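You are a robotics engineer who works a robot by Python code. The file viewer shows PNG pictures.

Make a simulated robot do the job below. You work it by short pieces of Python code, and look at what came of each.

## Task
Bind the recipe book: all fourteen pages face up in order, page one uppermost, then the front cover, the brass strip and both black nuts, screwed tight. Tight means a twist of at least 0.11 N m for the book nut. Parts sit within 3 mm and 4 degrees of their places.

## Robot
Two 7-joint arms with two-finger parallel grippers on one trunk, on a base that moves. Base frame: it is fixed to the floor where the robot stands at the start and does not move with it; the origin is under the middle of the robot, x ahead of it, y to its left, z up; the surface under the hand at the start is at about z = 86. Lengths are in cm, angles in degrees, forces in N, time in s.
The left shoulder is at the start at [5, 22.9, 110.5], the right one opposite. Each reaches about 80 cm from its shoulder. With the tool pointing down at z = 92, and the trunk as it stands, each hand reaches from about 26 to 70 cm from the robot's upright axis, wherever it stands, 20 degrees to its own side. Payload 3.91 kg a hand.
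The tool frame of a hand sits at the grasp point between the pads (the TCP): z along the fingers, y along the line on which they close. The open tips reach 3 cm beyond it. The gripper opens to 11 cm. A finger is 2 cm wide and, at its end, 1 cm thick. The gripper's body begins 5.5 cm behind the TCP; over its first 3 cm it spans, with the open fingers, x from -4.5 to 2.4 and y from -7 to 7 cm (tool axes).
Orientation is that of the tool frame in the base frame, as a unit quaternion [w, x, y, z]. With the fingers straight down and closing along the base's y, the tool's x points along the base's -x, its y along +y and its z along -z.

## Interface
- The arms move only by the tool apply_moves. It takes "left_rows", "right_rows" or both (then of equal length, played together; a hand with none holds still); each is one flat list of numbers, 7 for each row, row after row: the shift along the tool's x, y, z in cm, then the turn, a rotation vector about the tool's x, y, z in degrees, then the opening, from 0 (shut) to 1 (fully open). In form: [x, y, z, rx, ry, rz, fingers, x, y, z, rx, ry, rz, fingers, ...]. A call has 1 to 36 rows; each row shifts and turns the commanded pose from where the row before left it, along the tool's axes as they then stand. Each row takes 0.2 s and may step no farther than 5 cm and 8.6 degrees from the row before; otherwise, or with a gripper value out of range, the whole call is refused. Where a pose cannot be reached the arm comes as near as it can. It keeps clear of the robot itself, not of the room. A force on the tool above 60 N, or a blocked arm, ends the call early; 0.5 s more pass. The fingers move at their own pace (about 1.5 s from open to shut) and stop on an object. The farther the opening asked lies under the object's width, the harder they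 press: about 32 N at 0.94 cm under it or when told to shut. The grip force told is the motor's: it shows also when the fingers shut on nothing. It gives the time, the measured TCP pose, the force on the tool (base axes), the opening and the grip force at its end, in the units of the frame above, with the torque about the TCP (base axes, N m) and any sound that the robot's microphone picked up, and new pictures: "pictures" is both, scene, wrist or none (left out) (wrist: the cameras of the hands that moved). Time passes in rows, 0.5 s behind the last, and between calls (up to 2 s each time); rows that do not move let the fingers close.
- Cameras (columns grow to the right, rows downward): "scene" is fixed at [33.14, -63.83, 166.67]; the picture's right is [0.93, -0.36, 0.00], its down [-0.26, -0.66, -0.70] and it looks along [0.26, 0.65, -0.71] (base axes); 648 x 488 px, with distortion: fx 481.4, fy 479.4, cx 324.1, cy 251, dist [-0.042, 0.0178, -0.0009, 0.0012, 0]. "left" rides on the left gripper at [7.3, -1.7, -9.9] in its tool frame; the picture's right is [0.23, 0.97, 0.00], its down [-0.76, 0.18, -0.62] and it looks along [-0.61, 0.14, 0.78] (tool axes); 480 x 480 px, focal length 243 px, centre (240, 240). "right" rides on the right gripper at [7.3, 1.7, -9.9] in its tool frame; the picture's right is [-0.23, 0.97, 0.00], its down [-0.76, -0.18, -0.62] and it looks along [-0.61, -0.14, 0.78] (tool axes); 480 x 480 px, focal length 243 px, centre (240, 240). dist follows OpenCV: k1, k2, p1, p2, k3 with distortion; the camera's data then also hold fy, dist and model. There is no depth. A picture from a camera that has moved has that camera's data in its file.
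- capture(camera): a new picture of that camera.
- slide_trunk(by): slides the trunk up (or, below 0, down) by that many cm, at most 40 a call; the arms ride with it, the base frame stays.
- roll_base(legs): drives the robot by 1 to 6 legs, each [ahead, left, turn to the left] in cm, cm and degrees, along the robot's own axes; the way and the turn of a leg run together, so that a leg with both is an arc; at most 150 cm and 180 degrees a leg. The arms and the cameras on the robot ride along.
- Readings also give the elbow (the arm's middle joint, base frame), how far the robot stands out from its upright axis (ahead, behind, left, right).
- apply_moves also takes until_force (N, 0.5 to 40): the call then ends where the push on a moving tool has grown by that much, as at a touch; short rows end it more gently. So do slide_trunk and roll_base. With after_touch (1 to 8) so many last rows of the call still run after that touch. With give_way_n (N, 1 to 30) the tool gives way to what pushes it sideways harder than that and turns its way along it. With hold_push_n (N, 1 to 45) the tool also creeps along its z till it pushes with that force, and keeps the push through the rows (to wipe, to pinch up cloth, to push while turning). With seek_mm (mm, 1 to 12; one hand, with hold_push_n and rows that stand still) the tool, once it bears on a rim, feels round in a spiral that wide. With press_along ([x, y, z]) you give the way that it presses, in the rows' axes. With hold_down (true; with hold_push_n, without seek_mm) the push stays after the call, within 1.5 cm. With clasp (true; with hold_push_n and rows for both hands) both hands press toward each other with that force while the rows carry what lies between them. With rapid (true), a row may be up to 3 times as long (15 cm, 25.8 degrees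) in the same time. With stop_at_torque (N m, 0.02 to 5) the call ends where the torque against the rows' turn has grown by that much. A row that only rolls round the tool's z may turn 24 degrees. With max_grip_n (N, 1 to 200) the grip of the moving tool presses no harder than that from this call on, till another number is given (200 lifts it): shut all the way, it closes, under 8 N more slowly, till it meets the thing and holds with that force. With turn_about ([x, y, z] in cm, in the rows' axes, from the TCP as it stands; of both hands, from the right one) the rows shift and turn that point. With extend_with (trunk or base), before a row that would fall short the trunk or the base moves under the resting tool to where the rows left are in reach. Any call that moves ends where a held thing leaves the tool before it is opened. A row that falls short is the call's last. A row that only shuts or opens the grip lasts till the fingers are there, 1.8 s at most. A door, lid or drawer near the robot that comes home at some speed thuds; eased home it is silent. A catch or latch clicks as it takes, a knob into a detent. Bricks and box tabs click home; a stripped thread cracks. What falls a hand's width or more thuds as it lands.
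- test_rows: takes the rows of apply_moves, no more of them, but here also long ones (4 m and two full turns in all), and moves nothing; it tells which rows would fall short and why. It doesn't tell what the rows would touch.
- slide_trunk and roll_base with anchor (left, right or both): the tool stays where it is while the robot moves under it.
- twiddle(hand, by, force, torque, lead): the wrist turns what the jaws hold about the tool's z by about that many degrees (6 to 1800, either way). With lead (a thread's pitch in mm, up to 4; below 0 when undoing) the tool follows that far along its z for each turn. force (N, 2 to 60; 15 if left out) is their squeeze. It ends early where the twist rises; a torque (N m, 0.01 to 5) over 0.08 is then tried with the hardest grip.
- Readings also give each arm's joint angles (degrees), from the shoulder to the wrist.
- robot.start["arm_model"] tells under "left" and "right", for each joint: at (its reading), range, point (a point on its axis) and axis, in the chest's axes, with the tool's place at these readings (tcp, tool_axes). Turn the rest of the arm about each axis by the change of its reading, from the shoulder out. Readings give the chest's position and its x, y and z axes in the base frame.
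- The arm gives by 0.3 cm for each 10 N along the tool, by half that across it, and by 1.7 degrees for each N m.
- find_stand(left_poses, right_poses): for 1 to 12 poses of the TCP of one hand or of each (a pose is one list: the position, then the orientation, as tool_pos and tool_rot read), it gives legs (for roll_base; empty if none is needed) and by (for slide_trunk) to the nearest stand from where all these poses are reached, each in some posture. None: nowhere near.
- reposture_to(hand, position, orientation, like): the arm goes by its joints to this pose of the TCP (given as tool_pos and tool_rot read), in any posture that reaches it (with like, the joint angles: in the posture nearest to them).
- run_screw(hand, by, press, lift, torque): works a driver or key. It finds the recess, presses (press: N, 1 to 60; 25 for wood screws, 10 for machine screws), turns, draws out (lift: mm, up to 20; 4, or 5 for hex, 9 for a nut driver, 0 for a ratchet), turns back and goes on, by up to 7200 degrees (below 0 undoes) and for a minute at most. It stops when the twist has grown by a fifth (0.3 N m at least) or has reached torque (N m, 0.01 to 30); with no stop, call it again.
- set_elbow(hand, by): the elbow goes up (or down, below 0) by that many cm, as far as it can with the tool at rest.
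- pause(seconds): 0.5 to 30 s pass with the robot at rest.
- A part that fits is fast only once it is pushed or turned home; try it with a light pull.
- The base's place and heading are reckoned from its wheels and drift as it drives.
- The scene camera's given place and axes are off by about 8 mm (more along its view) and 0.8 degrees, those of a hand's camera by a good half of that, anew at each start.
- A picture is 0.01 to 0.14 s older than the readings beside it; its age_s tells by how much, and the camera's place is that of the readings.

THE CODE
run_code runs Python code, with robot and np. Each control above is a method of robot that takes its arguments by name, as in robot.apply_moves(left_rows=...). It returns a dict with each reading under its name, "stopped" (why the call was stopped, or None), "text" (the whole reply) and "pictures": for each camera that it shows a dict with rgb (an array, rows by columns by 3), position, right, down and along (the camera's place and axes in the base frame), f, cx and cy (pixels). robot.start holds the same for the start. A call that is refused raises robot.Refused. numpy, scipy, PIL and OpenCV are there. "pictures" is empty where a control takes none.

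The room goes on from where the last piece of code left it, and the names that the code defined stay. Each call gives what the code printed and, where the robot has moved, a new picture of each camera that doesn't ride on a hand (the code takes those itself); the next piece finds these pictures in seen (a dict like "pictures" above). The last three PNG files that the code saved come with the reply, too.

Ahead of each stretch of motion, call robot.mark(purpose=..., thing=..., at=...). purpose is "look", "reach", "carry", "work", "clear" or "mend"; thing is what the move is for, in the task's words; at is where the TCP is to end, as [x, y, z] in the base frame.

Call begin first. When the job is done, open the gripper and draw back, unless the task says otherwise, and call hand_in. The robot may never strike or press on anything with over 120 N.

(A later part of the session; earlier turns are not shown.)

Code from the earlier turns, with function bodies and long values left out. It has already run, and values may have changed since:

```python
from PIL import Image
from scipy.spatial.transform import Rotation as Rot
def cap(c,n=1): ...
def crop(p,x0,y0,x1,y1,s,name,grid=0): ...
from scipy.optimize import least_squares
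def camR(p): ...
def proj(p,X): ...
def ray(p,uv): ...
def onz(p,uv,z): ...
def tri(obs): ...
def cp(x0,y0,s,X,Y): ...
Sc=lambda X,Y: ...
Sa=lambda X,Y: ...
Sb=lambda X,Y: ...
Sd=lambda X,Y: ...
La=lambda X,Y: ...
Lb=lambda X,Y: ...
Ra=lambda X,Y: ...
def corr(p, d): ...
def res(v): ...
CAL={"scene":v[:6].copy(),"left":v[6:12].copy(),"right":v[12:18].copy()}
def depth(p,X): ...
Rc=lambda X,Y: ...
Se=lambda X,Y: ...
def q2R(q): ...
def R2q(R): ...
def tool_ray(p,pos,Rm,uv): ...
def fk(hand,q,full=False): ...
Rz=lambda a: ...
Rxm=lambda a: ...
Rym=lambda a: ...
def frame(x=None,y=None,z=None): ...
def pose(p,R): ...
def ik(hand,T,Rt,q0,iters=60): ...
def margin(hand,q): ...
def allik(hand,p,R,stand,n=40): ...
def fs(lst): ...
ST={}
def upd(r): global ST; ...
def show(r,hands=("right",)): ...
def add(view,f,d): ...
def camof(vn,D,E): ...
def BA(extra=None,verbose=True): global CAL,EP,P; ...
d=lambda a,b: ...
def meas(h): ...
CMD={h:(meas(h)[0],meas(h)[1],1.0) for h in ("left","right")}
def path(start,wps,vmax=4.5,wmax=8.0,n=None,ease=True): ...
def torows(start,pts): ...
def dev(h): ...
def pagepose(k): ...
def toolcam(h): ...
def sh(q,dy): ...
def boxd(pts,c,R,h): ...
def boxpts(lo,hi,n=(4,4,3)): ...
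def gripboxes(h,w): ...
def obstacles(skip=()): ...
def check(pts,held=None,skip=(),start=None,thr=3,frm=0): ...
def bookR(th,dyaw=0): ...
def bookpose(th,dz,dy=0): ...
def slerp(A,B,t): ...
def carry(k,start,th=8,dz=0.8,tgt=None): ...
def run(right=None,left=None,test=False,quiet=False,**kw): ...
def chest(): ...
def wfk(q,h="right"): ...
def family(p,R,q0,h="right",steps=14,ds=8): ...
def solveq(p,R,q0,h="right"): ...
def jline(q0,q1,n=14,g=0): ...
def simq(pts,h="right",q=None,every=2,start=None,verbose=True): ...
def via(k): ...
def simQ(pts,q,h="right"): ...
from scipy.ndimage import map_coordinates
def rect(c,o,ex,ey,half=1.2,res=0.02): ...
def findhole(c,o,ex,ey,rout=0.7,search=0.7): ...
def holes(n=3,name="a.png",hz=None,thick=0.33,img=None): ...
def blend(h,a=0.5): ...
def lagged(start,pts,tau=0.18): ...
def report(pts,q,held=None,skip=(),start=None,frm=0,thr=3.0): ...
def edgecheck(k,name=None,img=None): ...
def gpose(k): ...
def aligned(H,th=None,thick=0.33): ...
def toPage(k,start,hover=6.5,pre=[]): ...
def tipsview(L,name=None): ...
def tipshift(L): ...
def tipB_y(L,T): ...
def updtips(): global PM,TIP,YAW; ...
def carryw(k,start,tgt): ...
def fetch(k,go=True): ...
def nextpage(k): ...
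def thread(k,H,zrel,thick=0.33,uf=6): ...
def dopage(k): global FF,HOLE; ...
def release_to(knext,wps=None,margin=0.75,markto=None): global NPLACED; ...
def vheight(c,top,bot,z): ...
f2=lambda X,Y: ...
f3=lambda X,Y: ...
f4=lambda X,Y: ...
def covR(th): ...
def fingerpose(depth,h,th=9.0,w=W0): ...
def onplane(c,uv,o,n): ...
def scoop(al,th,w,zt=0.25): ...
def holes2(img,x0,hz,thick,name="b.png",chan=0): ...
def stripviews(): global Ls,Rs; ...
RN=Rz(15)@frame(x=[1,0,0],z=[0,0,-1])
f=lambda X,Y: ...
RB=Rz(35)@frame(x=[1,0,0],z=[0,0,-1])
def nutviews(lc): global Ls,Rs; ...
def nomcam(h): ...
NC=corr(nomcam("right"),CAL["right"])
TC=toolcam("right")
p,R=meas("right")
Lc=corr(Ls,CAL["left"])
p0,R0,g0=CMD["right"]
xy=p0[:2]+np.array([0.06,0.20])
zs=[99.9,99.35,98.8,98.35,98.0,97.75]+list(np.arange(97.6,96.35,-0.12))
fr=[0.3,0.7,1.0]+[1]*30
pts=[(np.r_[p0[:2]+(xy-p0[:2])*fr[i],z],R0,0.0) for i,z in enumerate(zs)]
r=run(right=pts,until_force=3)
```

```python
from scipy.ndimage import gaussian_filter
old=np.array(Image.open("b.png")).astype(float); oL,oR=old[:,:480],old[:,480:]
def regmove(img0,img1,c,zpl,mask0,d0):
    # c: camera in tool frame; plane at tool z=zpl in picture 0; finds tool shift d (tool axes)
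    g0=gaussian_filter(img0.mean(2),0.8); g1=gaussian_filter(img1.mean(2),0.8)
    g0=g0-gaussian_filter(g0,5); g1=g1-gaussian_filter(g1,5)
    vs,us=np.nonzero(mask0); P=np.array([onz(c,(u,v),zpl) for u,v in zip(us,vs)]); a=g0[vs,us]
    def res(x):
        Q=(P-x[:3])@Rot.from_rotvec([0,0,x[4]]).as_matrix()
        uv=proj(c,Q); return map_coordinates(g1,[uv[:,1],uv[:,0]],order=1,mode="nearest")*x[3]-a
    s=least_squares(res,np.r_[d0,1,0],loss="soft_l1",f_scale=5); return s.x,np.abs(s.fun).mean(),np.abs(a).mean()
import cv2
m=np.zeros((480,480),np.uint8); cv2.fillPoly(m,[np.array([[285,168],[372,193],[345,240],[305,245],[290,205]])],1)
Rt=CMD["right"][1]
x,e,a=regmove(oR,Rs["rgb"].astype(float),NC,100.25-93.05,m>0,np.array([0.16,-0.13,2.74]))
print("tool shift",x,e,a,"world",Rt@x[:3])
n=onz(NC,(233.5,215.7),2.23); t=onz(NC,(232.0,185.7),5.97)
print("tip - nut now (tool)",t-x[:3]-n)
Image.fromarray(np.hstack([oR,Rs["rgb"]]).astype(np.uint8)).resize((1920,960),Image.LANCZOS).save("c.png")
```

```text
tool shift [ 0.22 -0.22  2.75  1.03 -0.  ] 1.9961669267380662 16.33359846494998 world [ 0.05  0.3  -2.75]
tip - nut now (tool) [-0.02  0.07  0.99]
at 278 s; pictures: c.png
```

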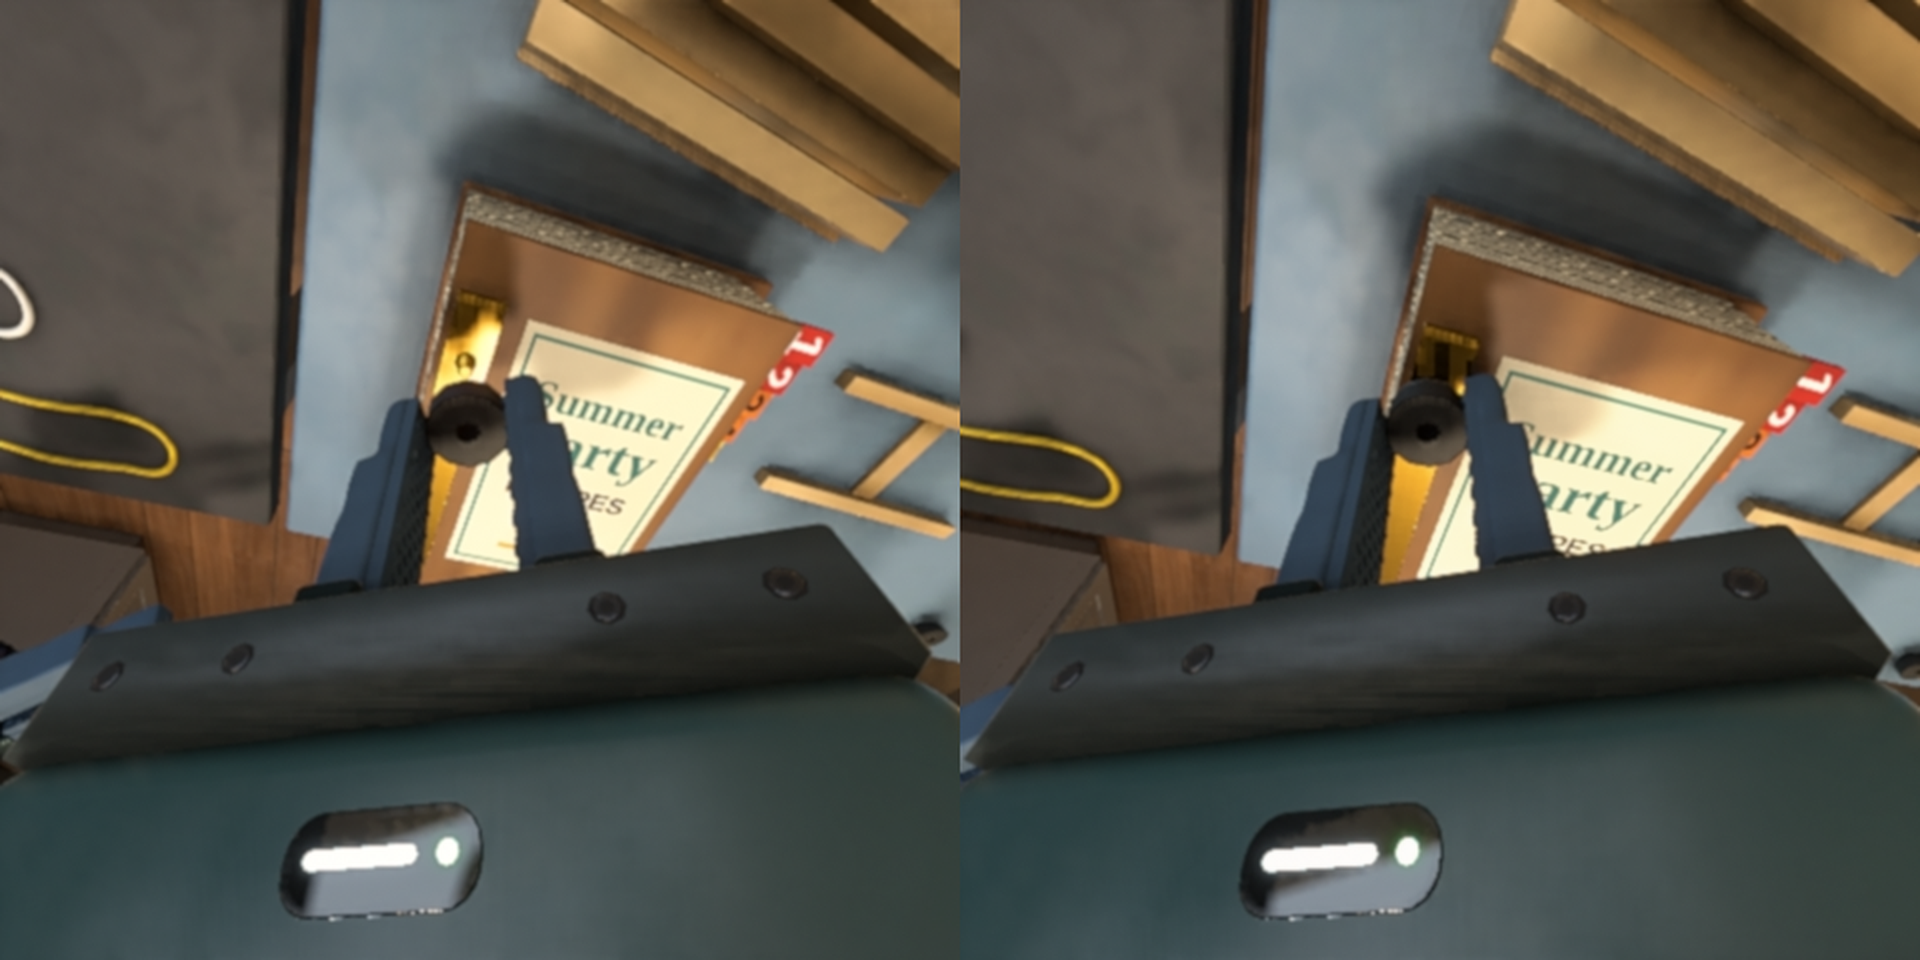

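```python
robot.mark(purpose="work",thing="black nut on the far post",at=[50.43,25.55,97.3])
r=upd(robot.apply_moves(right_rows=[0,0,0,0,0,0,0]*2,hold_push_n=8,seek_mm=2))
CMD["right"]=(*meas("right"),0.0)
print(r["text"])
nutviews((165,85))
```

```text
clock: 295.4
left_tool_pos: [32.89, 36.02, 98.48]
left_tool_rot: [0.26, 0.73, -0.382, 0.504]
left_wrist_force: [0.6, 0.7, 0.0]
left_mean force: [-0.04, -0.04, 0.08]
left_ft_torque: [0.04, 0.0, 0.0]
left_gripper_width: 0.48
left_finger_force: 0.0
left_joint angles: [63.7, 48.6, -91.7, 95.2, -30.1, 40.6, -95.9]
left_elbow: [-5.12, 54.36, 115.69]
right_tool_pos: [50.3, 25.47, 97.13]
right_tool_rot: [0.001, 0.956, 0.295, 0.004]
right_wrist_force: [2.6, 6.2, 8.3]
right_mean force: [0.47, 0.79, 7.61]
right_ft_torque: [0.15, -0.1, 0.02]
right_gripper_width: 2.42
right_finger_force: 31.9
right_joint angles: [68.5, 28.4, -76.3, 86.9, -109.5, 92.0, 60.2]
right_elbow: [50.4, -4.61, 115.67]
right joints allow a turn about the tool's z of: [130.0, -230.0]
the right tool went since the first touch: [-0.24, -0.11, -0.51]
trunk travel left (down, up): [-47.6, 2.7]
robot x, y, heading: [3.77, 3.79, 38.7]
stands out: [59.8, 29.5, 51.2, 42.7]
chest position: [3.7, 3.81, 125.54]
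chest axes: [[0.7818, 0.6235, 0.0001], [-0.6235, 0.7818, -0.0004], [-0.0003, 0.0003, 1.0]]
stops so far: 1
at 295 s; pictures: scene, a.png
```

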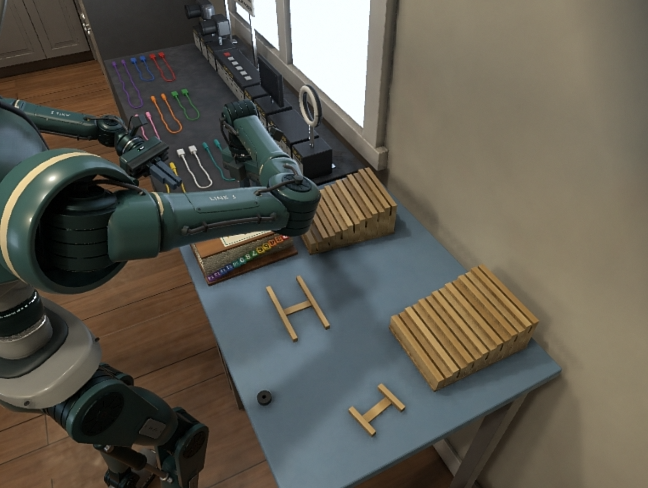

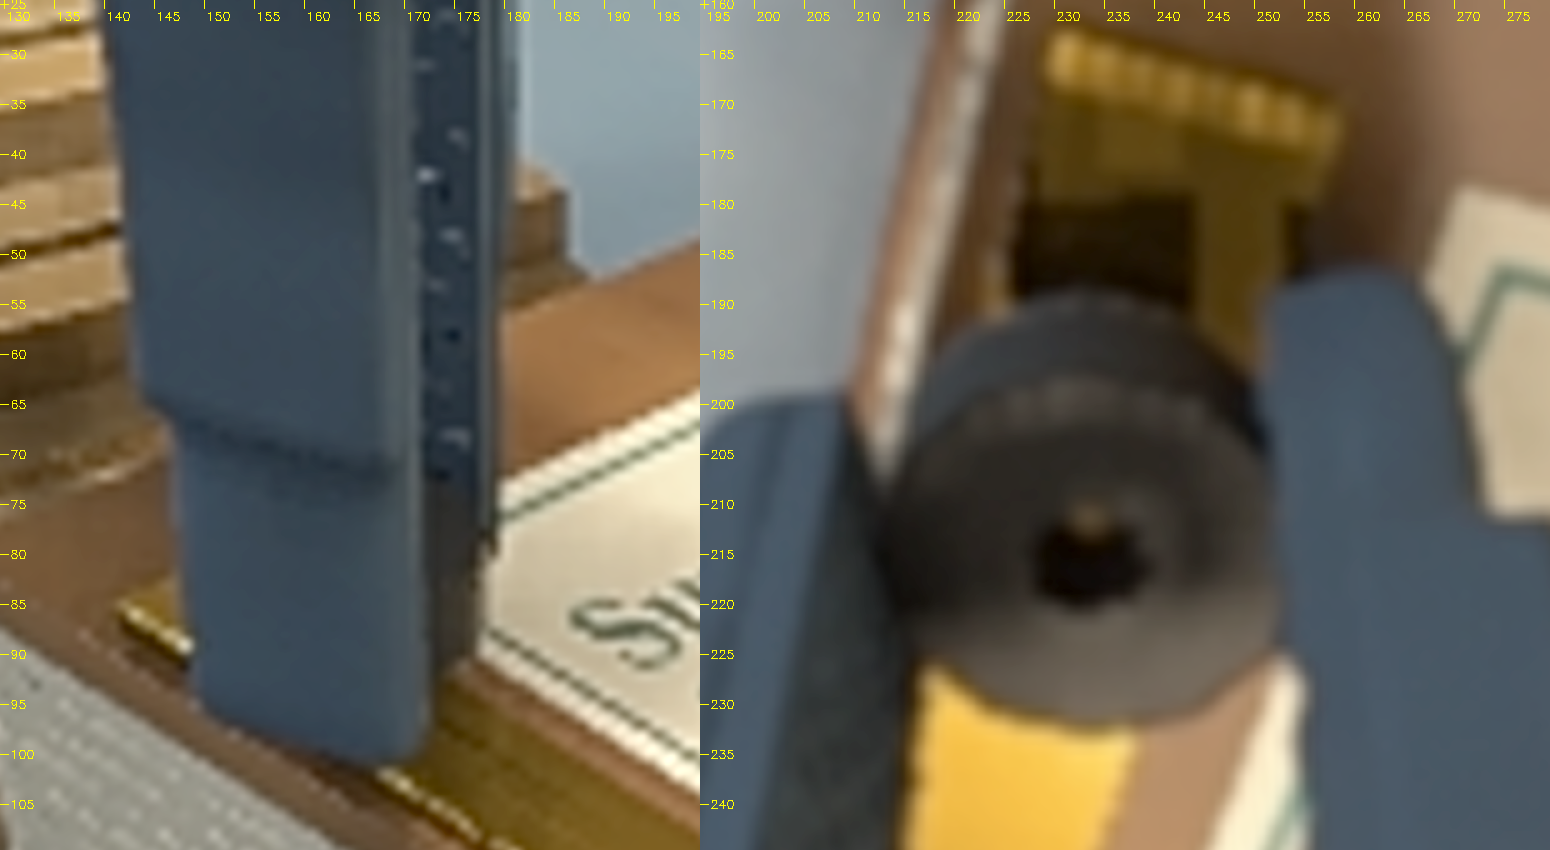

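```python
Ls=cap("left",8); Rs=cap("right",8)
Lc=corr(Ls,CAL["left"])
# book shift check in left cam
def shift2(a,b,box):
    x0,y0,x1,y1=box
    A=a[y0:y1,x0:x1].mean(2).astype(np.float32); B=b[y0:y1,x0:x1].mean(2).astype(np.float32)
    W=np.eye(2,3,dtype=np.float32); cc,W=cv2.findTransformECC(A,B,W,cv2.MOTION_TRANSLATION,(3,100,1e-6),None,3); return W[:,2],cc
L1=Ls["rgb"].astype(float)
for nm,bx in (("postA",(245,130,295,180)),("label",(195,75,270,130)),("far corner",(122,70,146,130)),("rack",(40,10,120,90)),("stand",(270,50,345,100))):
    print(nm,shift2(oL,L1,bx))
a=crop(Ls,135,50,195,110,14,None,5); b=crop(Rs,185,180,285,280,8.4,None,5) if False else crop(Rs,180,175,300,295,7,None,5)
Image.fromarray((255*(np.hstack([a,b])/255)**0.6).astype(np.uint8)).save("a.png")
p,R=meas("right"); print(p,R,Lc["position"])
for nm,q in (("nearfinger inner -x",(-1,-1.21,3)),("near inner +x",(1,-1.21,3)),("near outer -x",(-1,-2.21,3)),("near outer +x",(1,-2.21,3)),("far inner -x",(-1,1.21,3)),("far outer -x",(-1,2.21,3))):
    print(nm,proj(Lc,(p+R@np.array(q))[None])[0],proj(NC,np.array([q],float))[0],proj(TC,np.array([q],float))[0])
```

```text
postA (array([ 0.08, -0.14], dtype=float32), 0.9951933081559547)
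label (array([-0.02,  0.01], dtype=float32), 0.993520372494923)
far corner (array([-0.09,  0.07], dtype=float32), 0.9458296748727293)
rack (array([-0.  ,  0.09], dtype=float32), 0.9207205456505236)
stand (array([-0.07,  0.05], dtype=float32), 0.9839093326748986)
[50.3  25.47 97.13] [[ 0.83  0.56  0.01]
 [ 0.56 -0.83  0.  ]
 [ 0.01  0.   -1.  ]] [ 30.41  42.17 109.09]
nearfinger inner -x [170.96  97.47] [217.88 222.43] [217.96 226.16]
near inner +x [150.32  92.05] [208.69 195.88] [208.73 199.82]
near outer -x [168.54 103.22] [203.4  225.21] [203.44 228.91]
near outer +x [147.42  97.74] [193.12 199.15] [193.12 203.05]
far inner -x [176.4   84.53] [254.   215.48] [254.2 219.3]
far outer -x [178.5   79.54] [269.4  212.52] [269.65 216.38]
at 295 s; pictures: a.png
```

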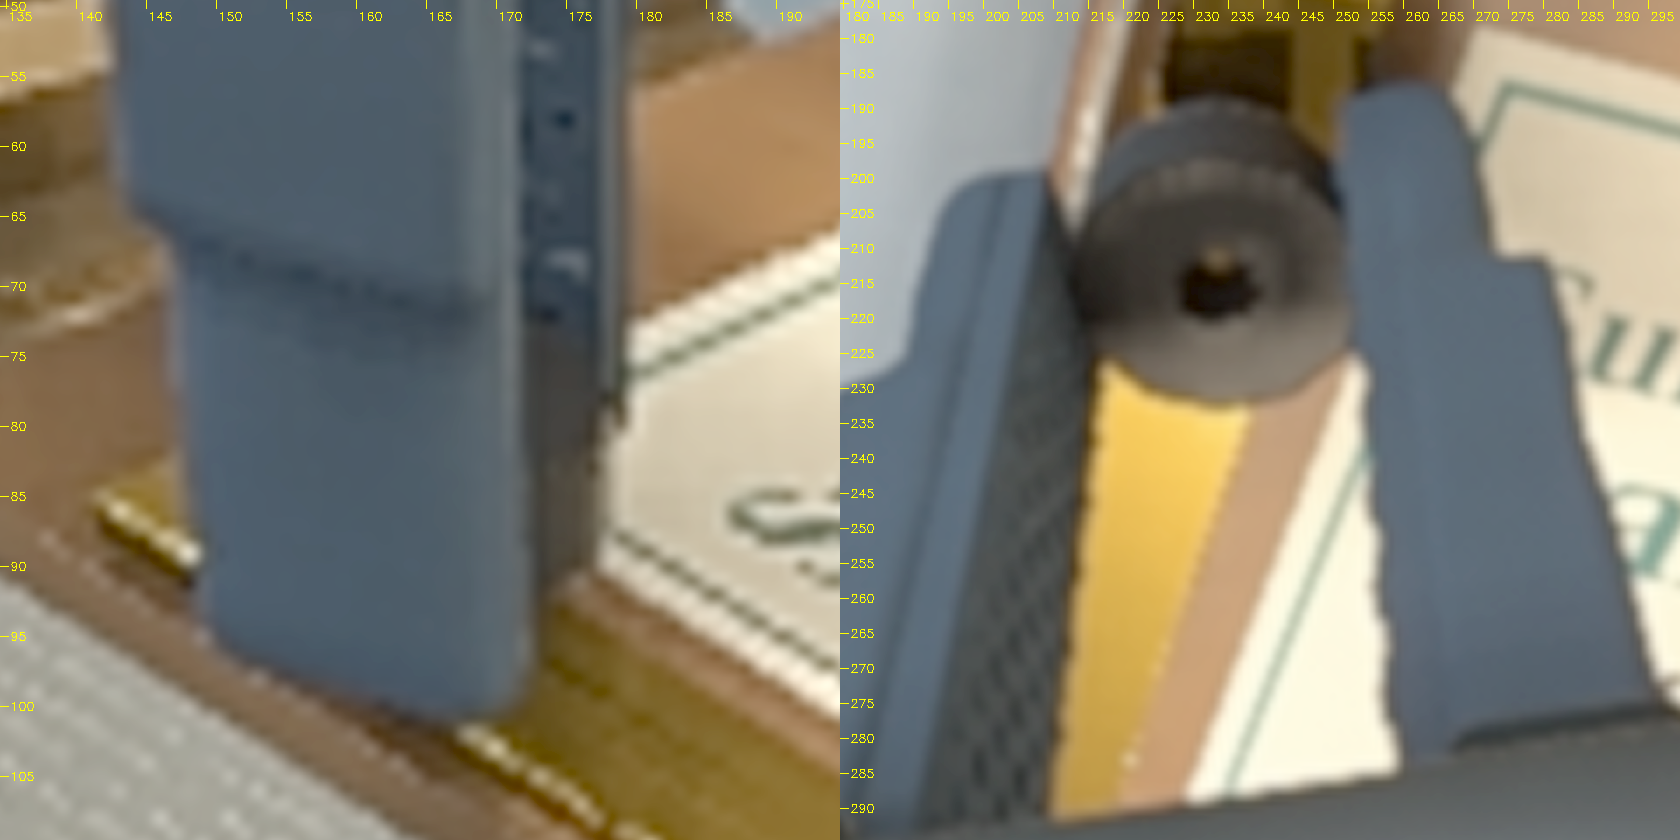

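```python
robot.mark(purpose="work",thing="screw the black nut down on the far post",at=[50.35,25.55,96.8])
p,R=meas("right"); d=R.T@np.array([0.04,0.09,0.12])
r=upd(robot.apply_moves(right_rows=[float(d[0]),float(d[1]),float(d[2]),0,0,0,0])); show(r)
F=np.array(r["right_wrist_force"])
Rpre=cap("right",4)
if np.linalg.norm(F[:2])<4:
    r=upd(robot.twiddle(hand="right",by=720,force=15,torque=0.16,lead=1.5)); print(r["text"])
nutviews((165,85))
```

```text
t=295.9 stop=None | right p=[50.29, 25.46, 97.13] w=2.42 gf=32.0 F=[3.3, 3.3, 7.6] T=[0.08, -0.06, -0.03] q=[68.5, 28.4, -76.3, 87.0, -109.5, 92.0, 59.8] el=[50.4, -4.61, 115.67]
at 296 s; pictures: scene, a.png
```

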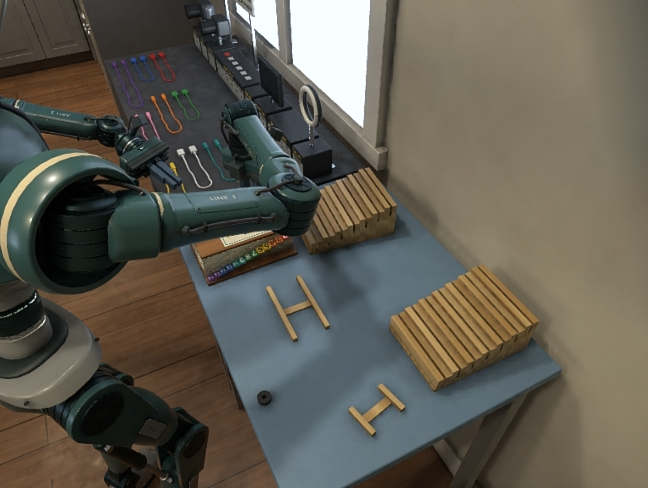

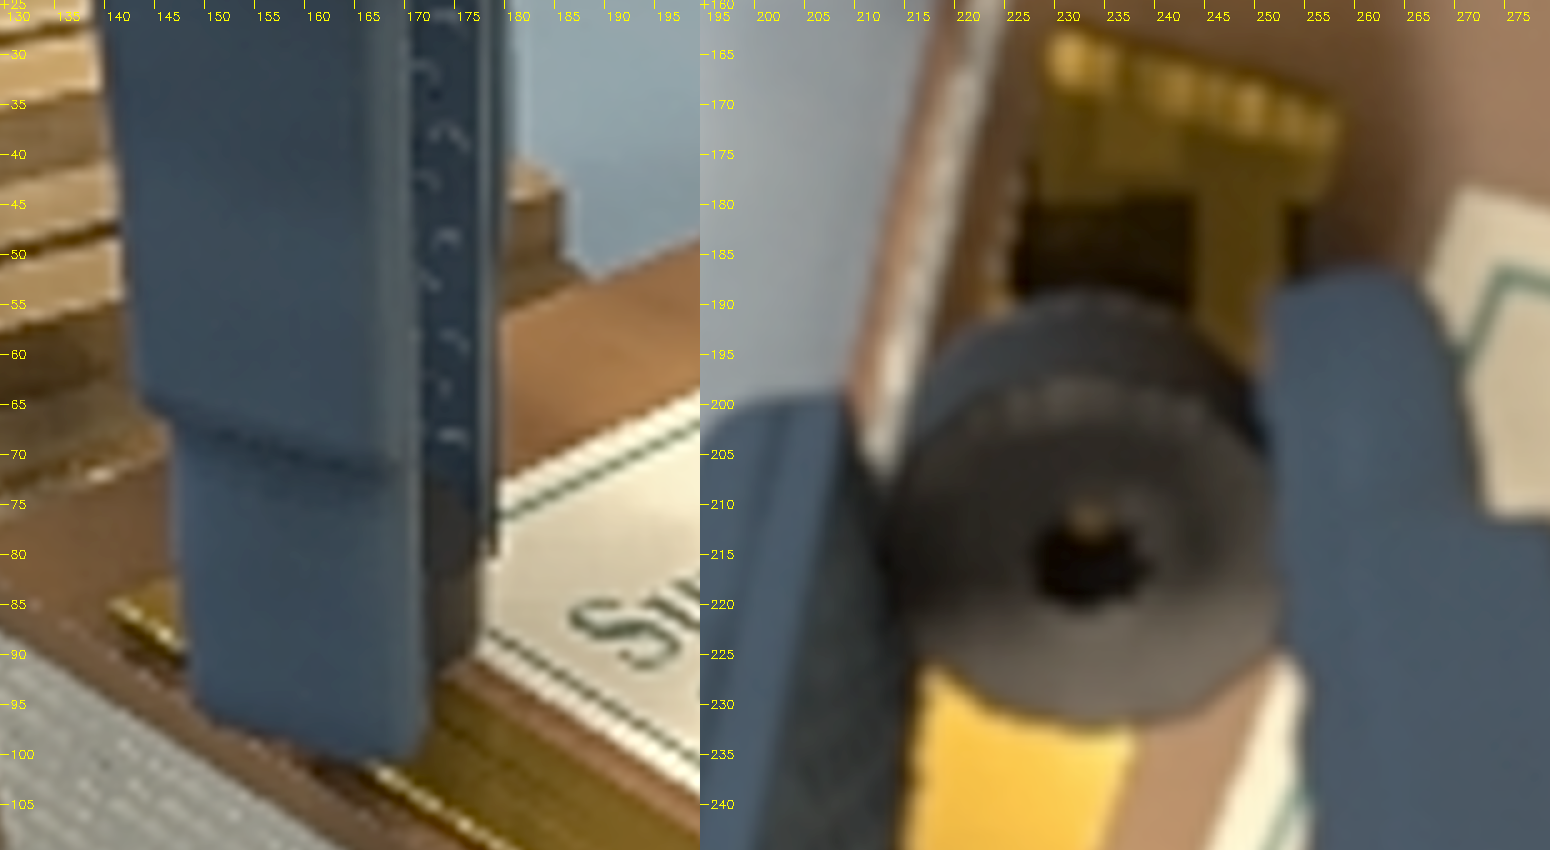

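```python
r=upd(robot.pause(seconds=0.5)); print({k:v for k,v in r.items() if k.startswith("right_")})
```

```text
{'right_tool_pos': [50.29, 25.46, 97.13], 'right_tool_rot': [0.002, 0.954, 0.3, 0.005], 'right_wrist_force': [1.5, 3.7, 6.1], 'right_mean force': [2.22, 4.24, 6.7], 'right_ft_torque': [0.11, -0.06, -0.02], 'right_gripper_width': 2.42, 'right_finger_force': 31.8, 'right_joint angles': [68.5, 28.4, -76.4, 87.0, -109.5, 92.0, 59.7], 'right_elbow': [50.4, -4.61, 115.67]}
at 296 s; pictures: scene
```

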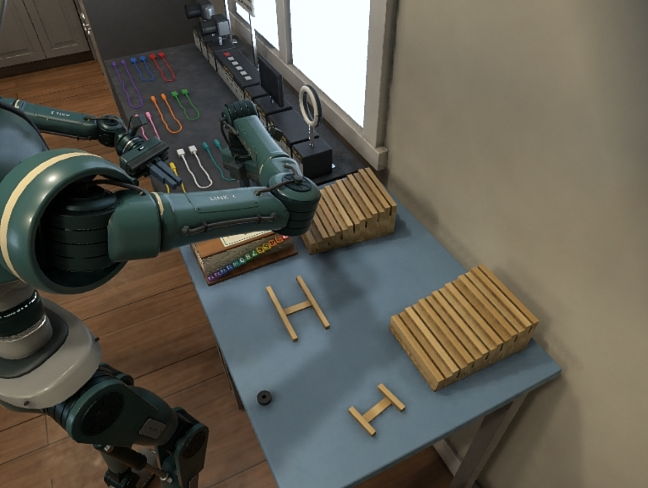

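```python
p,R=meas("right"); d=R.T@np.array([0.07,0.135,0.14])
r=upd(robot.apply_moves(right_rows=[float(d[0]),float(d[1]),float(d[2]),0,0,0,0]+[0]*14)); show(r); print(r.get("right_mean force"))
F=np.array(r["right_mean force"])
Rpre=cap("right",4); Lpre=cap("left",4)
if np.linalg.norm(F[:2])<3.2:
    r=upd(robot.twiddle(hand="right",by=720,force=15,torque=0.16,lead=1.5)); print(r["text"])
nutviews((165,85))
```

```text
t=297.1 stop=None | right p=[50.3, 25.47, 97.13] w=2.42 gf=31.6 F=[0.2, 0.3, 3.4] T=[0.14, 0.04, -0.02] q=[68.6, 28.2, -76.4, 86.6, -109.3, 92.2, 59.6] el=[50.76, -4.49, 115.5]
[0.54, 1.32, 4.02]
clock: 343.1
left_tool_pos: [32.91, 36.0, 98.48]
left_tool_rot: [0.261, 0.729, -0.383, 0.504]
left_wrist_force: [0.2, 0.2, -0.3]
left_mean force: [-0.2, -0.11, -0.38]
left_ft_torque: [-0.03, 0.03, 0.0]
left_gripper_width: 0.48
left_finger_force: 0.0
left_joint angles: [63.7, 48.6, -91.7, 95.2, -30.1, 40.6, -95.9]
left_elbow: [-5.12, 54.36, 115.69]
right_tool_pos: [50.23, 25.45, 96.91]
right_tool_rot: [0.006, 0.955, 0.297, -0.002]
right_wrist_force: [-0.2, 0.5, 0.2]
right_mean force: [0.31, 0.03, 0.03]
right_ft_torque: [0.0, 0.01, -0.01]
right_gripper_width: 3.86
right_finger_force: 0.1
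right_joint angles: [68.9, 27.9, -77.0, 85.9, -108.7, 92.1, 59.7]
right_elbow: [50.24, -4.65, 115.9]
trunk travel left (down, up): [-47.6, 2.7]
robot x, y, heading: [3.77, 3.79, 38.7]
stands out: [59.9, 29.5, 51.2, 42.5]
chest position: [3.73, 3.78, 125.54]
chest axes: [[0.7818, 0.6235, 0.0], [-0.6235, 0.7818, 0.0], [0.0, 0.0, 1.0]]
stops so far: 1
fingers rolled: 720.0
strokes: 6
at 343 s; pictures: scene, a.png
```

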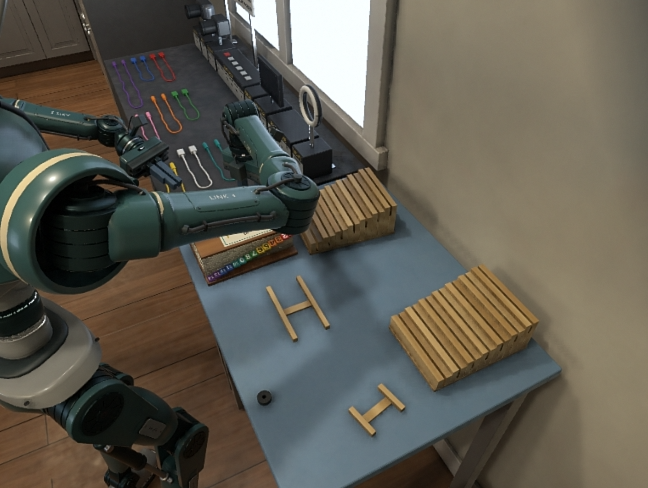

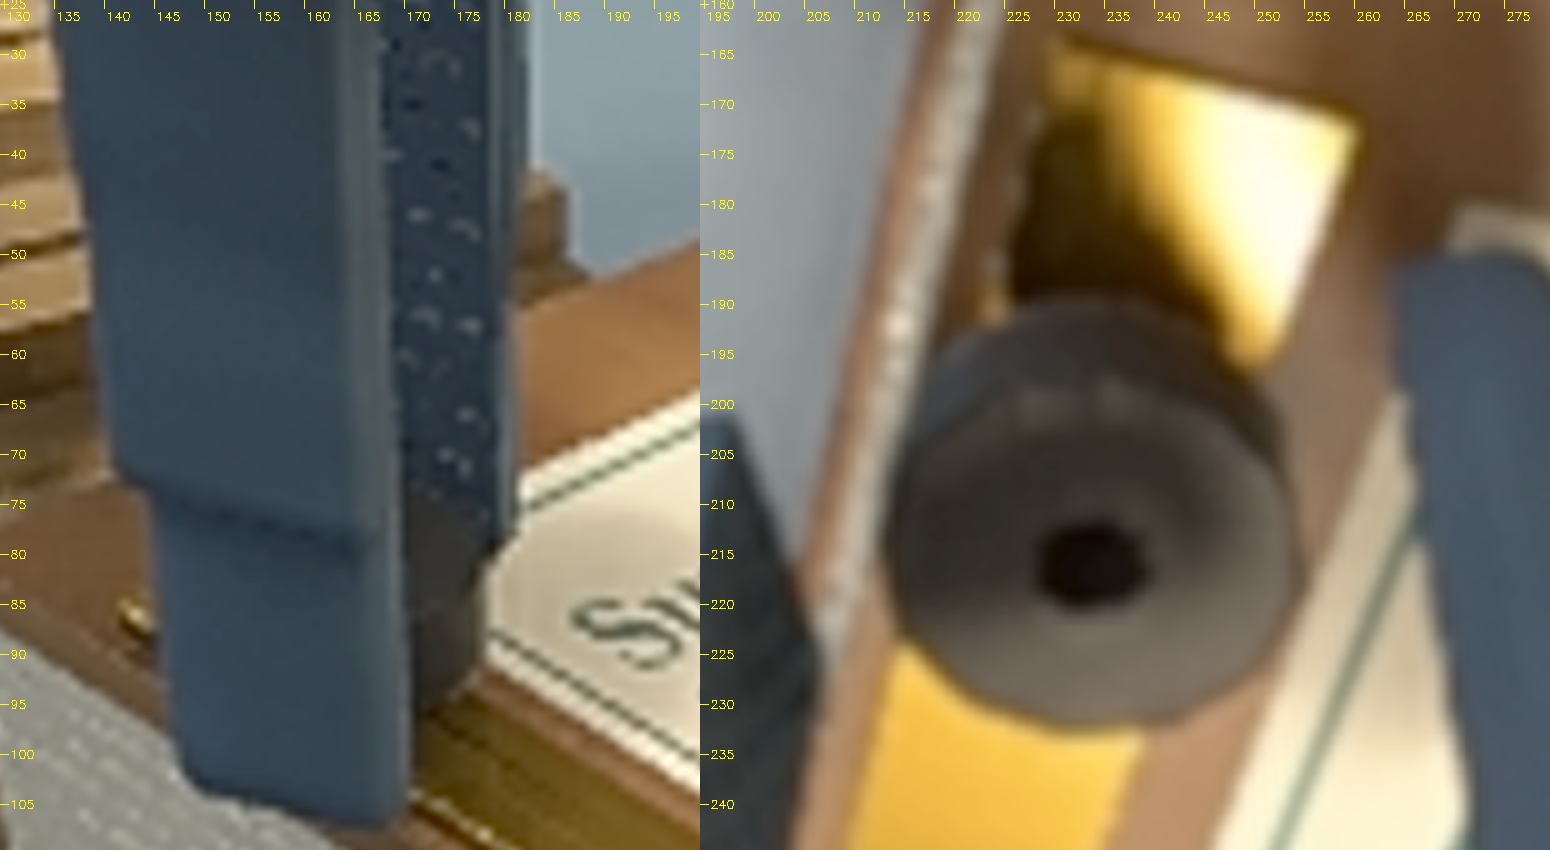

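```python
Ls=cap("left",8); Rs=cap("right",8)
x,e,a_=regmove(Rpre["rgb"].astype(float),Rs["rgb"].astype(float),TC,97.13-93.05,(lambda m:(cv2.fillPoly(m,[np.array([[300,195],[385,215],[355,255],[322,258],[310,215]])],1),m)[1])(np.zeros((480,480),np.uint8))>0,np.array([0,0,0.25]))
print("tool shift",x,e,a_)
ims=[crop(Lpre,160,62,190,102,16,None,5),crop(Ls,160,62,190,102,16,None,5)]
im2=[crop(Rpre,208,183,258,238,640/55,None,5),crop(Rs,208,183,258,238,640/55,None,5)]
A=np.hstack(ims); B=np.hstack(im2); W=max(A.shape[1],B.shape[1])
pad=lambda X:np.pad(X,((0,0),(0,W-X.shape[1]),(0,0)))
Image.fromarray((255*(np.vstack([pad(A),pad(B)])/255)**0.5).astype(np.uint8)).save("a.png")
```

```text
tool shift [ 0.06 -0.02  0.06  1.04  0.01] 1.2444736937220888 12.71625247563941
at 343 s; pictures: a.png
```

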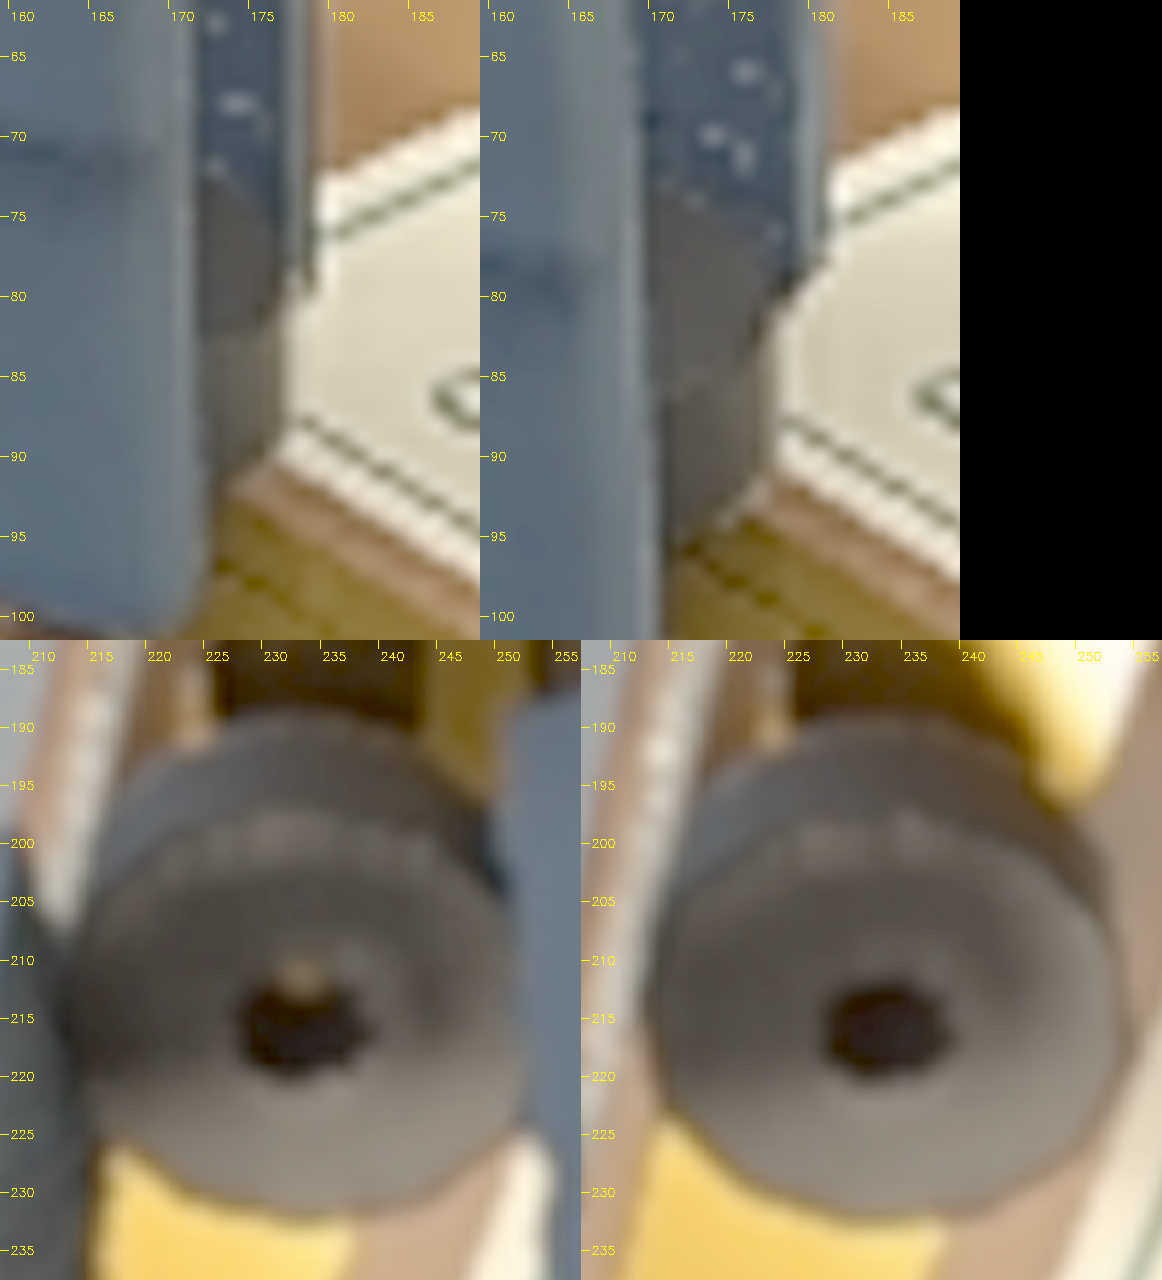

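```python
Rpre=Rs; Lpre=Ls
r=upd(robot.twiddle(hand="right",by=1080,force=15,torque=0.16,lead=1.25)); print(r["text"])
Ls=cap("left",8); Rs=cap("right",8)
def cmpn(Lpre,Ls,Rpre,Rs,lb=(160,62,190,102)):
    ims=[crop(Lpre,*lb,16,None,5),crop(Ls,*lb,16,None,5)]
    im2=[crop(Rpre,208,183,258,238,640/55,None,5),crop(Rs,208,183,258,238,640/55,None,5)]
    A=np.hstack(ims); B=np.hstack(im2); W=max(A.shape[1],B.shape[1])
    pad=lambda X:np.pad(X,((0,0),(0,W-X.shape[1]),(0,0)))
    Image.fromarray((255*(np.vstack([pad(A),pad(B)])/255)**0.5).astype(np.uint8)).save("a.png")
    Image.fromarray(np.hstack([Ls["rgb"],Rs["rgb"]]).astype(np.uint8)).resize((1600,800),Image.LANCZOS).save("b.png")
cmpn(Lpre,Ls,Rpre,Rs)
```

```text
clock: 398.1
left_tool_pos: [32.91, 36.0, 98.48]
left_tool_rot: [0.26, 0.73, -0.383, 0.503]
left_wrist_force: [-0.8, -0.6, 0.5]
left_mean force: [0.04, 0.08, 0.08]
left_ft_torque: [0.04, 0.0, 0.01]
left_gripper_width: 0.48
left_finger_force: 0.1
left_joint angles: [63.7, 48.6, -91.7, 95.2, -30.1, 40.6, -95.9]
left_elbow: [-5.12, 54.36, 115.69]
right_tool_pos: [50.24, 25.5, 96.51]
right_tool_rot: [0.012, 0.658, 0.753, -0.003]
right_wrist_force: [0.7, 0.4, -0.1]
right_mean force: [0.15, 0.17, 0.28]
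right_ft_torque: [-0.01, -0.01, 0.01]
right_gripper_width: 3.75
right_finger_force: 0.1
right_joint angles: [72.5, 28.1, -82.7, 85.9, -106.0, 89.0, -1.9]
right_elbow: [50.89, -4.35, 117.21]
trunk travel left (down, up): [-47.6, 2.7]
robot x, y, heading: [3.77, 3.79, 38.7]
stands out: [57.7, 29.5, 51.2, 42.3]
chest position: [3.73, 3.78, 125.54]
chest axes: [[0.7818, 0.6235, 0.0], [-0.6235, 0.7818, 0.0], [0.0, 0.0, 1.0]]
stops so far: 1
fingers rolled: 691.0
strokes: 7
stopped: the twist at the wrist rose to the torque asked for
at 398 s; pictures: scene, a.png, b.png
```

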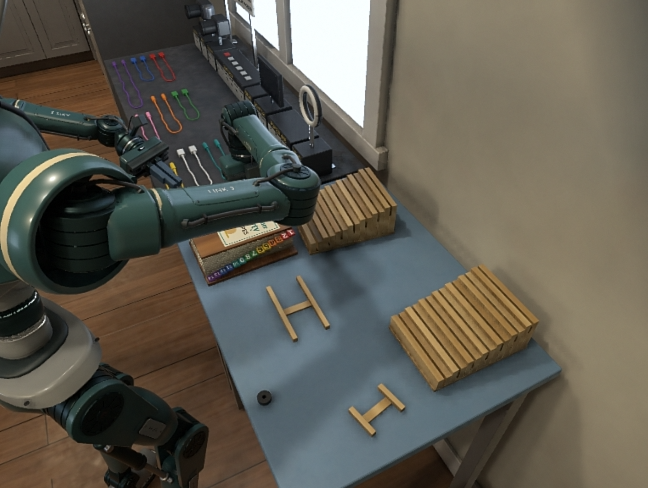

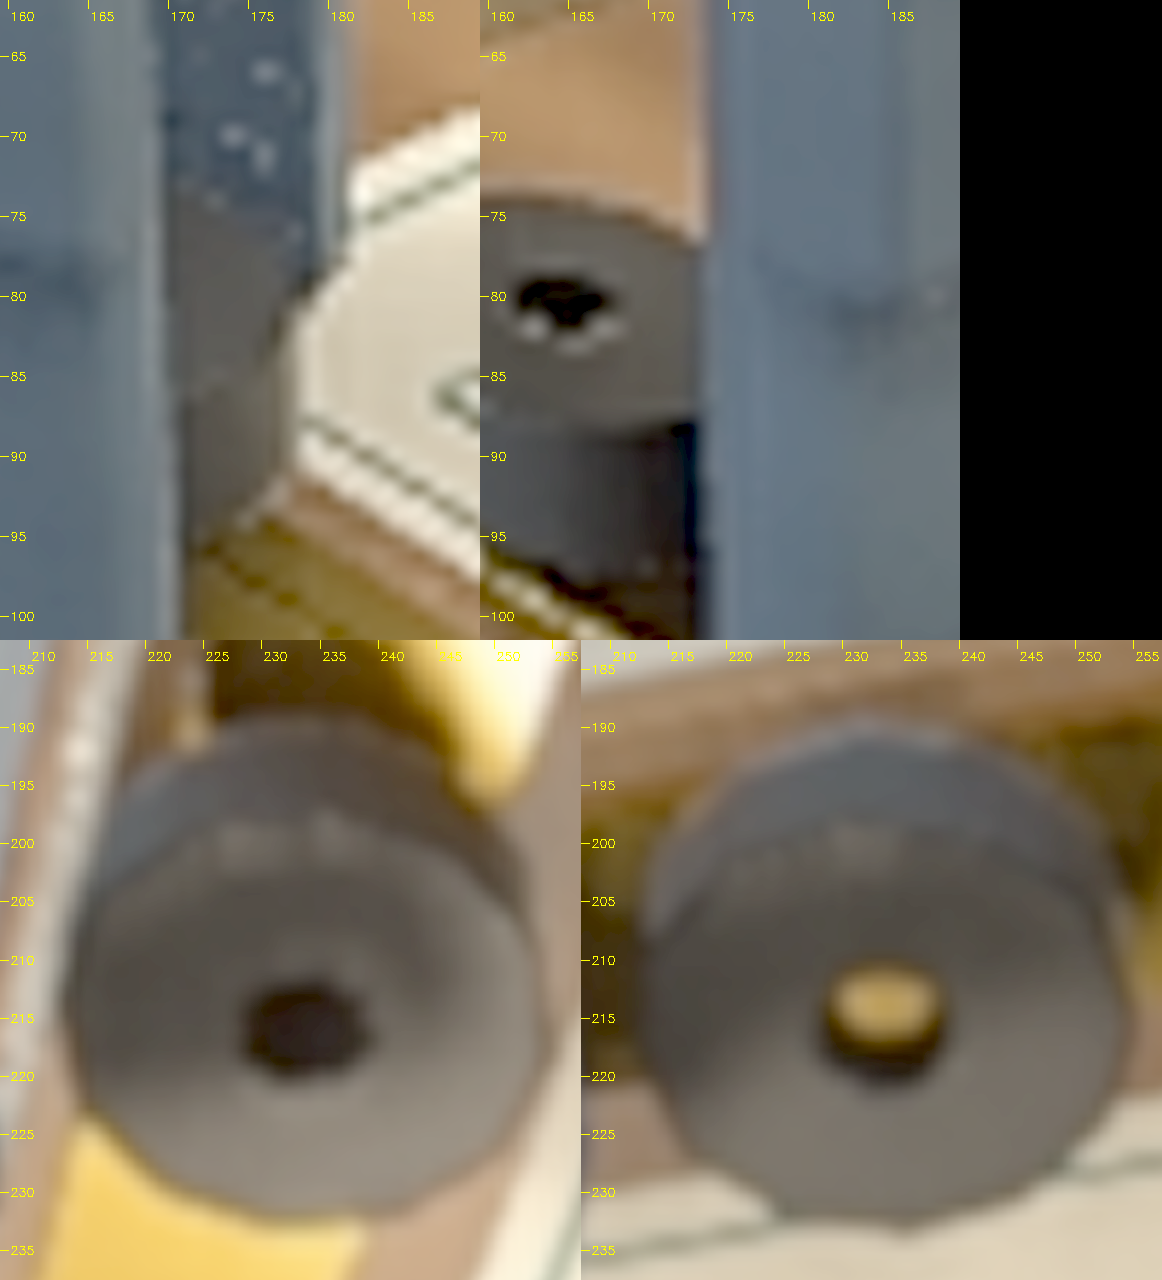

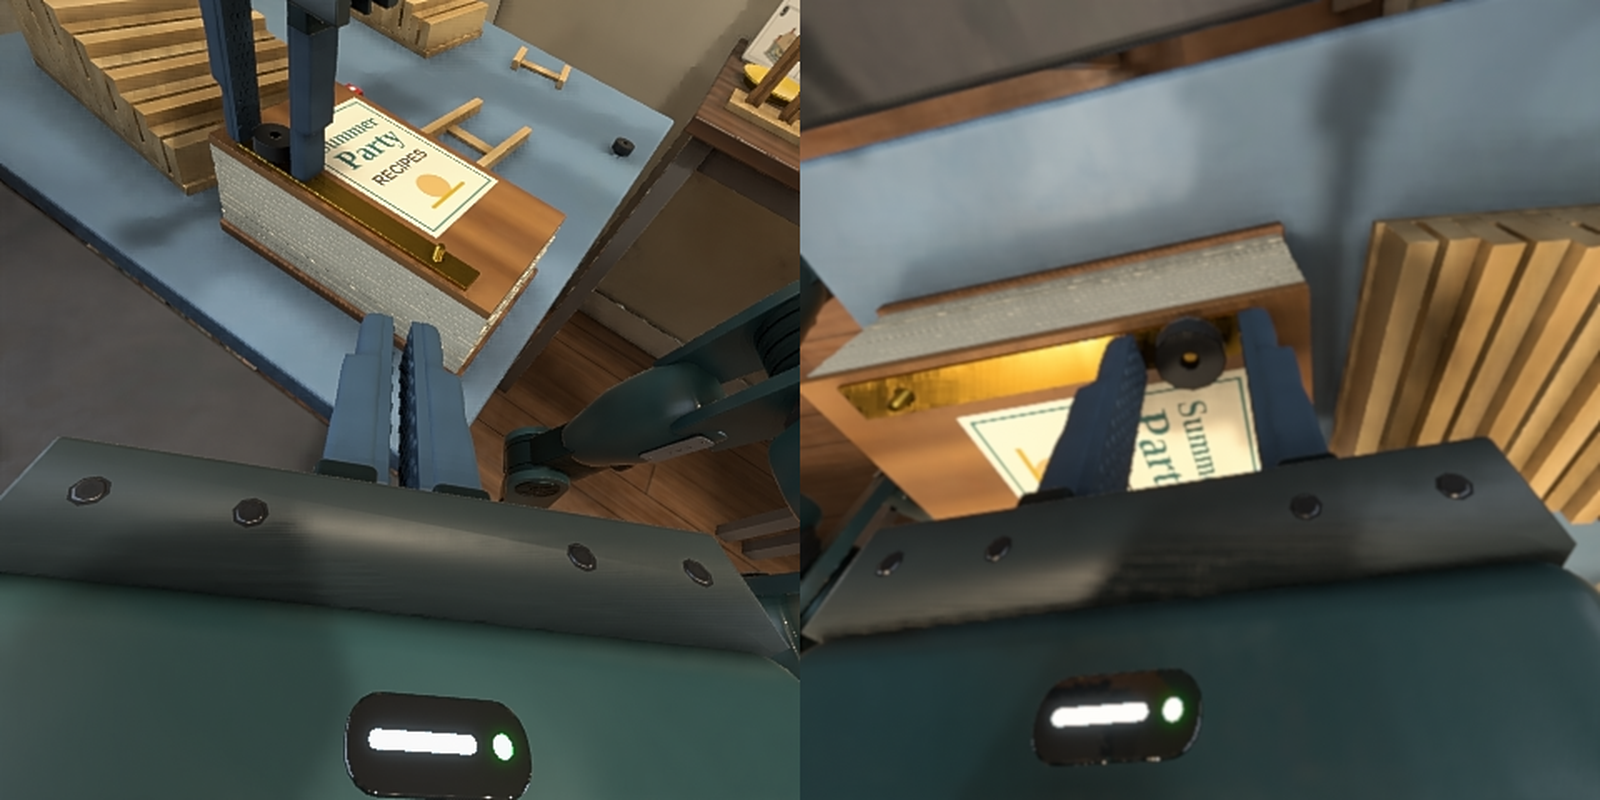

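```python
L1=Ls["rgb"].astype(float); L0=Lpre["rgb"].astype(float)
for nm,bx in (("postA",(245,130,295,180)),("label",(215,80,290,140)),("far corner top",(120,76,142,98)),("far corner bottom",(126,118,160,150)),("near corner",(270,180,320,225)),("rack",(40,10,120,90)),("stand",(270,50,345,100))):
    print(nm,shift2(L0,L1,bx),shift2(oL,L1,bx)[0])
CMD["right"]=(*meas("right"),3.75/11)
p,R=meas("right"); print(p,R,np.degrees(np.arctan2(R[1,0],R[0,0])))
print(RN, RB)
Lc=corr(Ls,CAL["left"]); Sc=corr(cap("scene",4),CAL["scene"])
a=crop(Sc,245,380,285,415,14,None,5); b=crop(Ls,355,70,395,105,14,None,5)
Image.fromarray((255*(np.hstack([a,b])/255)**0.6).astype(np.uint8)).save("a.png")
print(proj(Sc,np.array([[38.65,-20.33,87.0]])),proj(Lc,np.array([[38.65,-20.33,87.0]])))
```

```text
postA (array([-0.18,  0.08], dtype=float32), 0.9960078585648251) [0.11 0.12]
label (array([-0.2 ,  0.07], dtype=float32), 0.9965617295985671) [-0.06  0.15]
far corner top (array([-0.15,  0.14], dtype=float32), 0.9801428605967311) [-0.37 -0.05]
far corner bottom (array([0.74, 0.01], dtype=float32), 0.9252423630488362) [ 0.04 -0.05]
near corner (array([-0.1 ,  0.15], dtype=float32), 0.9910013959223001) [0.17 0.07]
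rack (array([-0.02,  0.01], dtype=float32), 0.9410957261634659) [-0.17 -0.01]
stand (array([-0.04, -0.01], dtype=float32), 0.9919455965609086) [-0.05  0.02]
[50.24 25.5  96.51] [[-0.13  0.99  0.01]
 [ 0.99  0.13 -0.02]
 [-0.02  0.01 -1.  ]] 97.69649680379551
[[ 0.97  0.26  0.  ]
 [ 0.26 -0.97  0.  ]
 [ 0.    0.   -1.  ]] [[ 0.82  0.57  0.  ]
 [ 0.57 -0.82  0.  ]
 [ 0.    0.   -1.  ]]
[[262.46 396.88]] [[373.24  87.82]]
at 398 s; pictures: a.png
```

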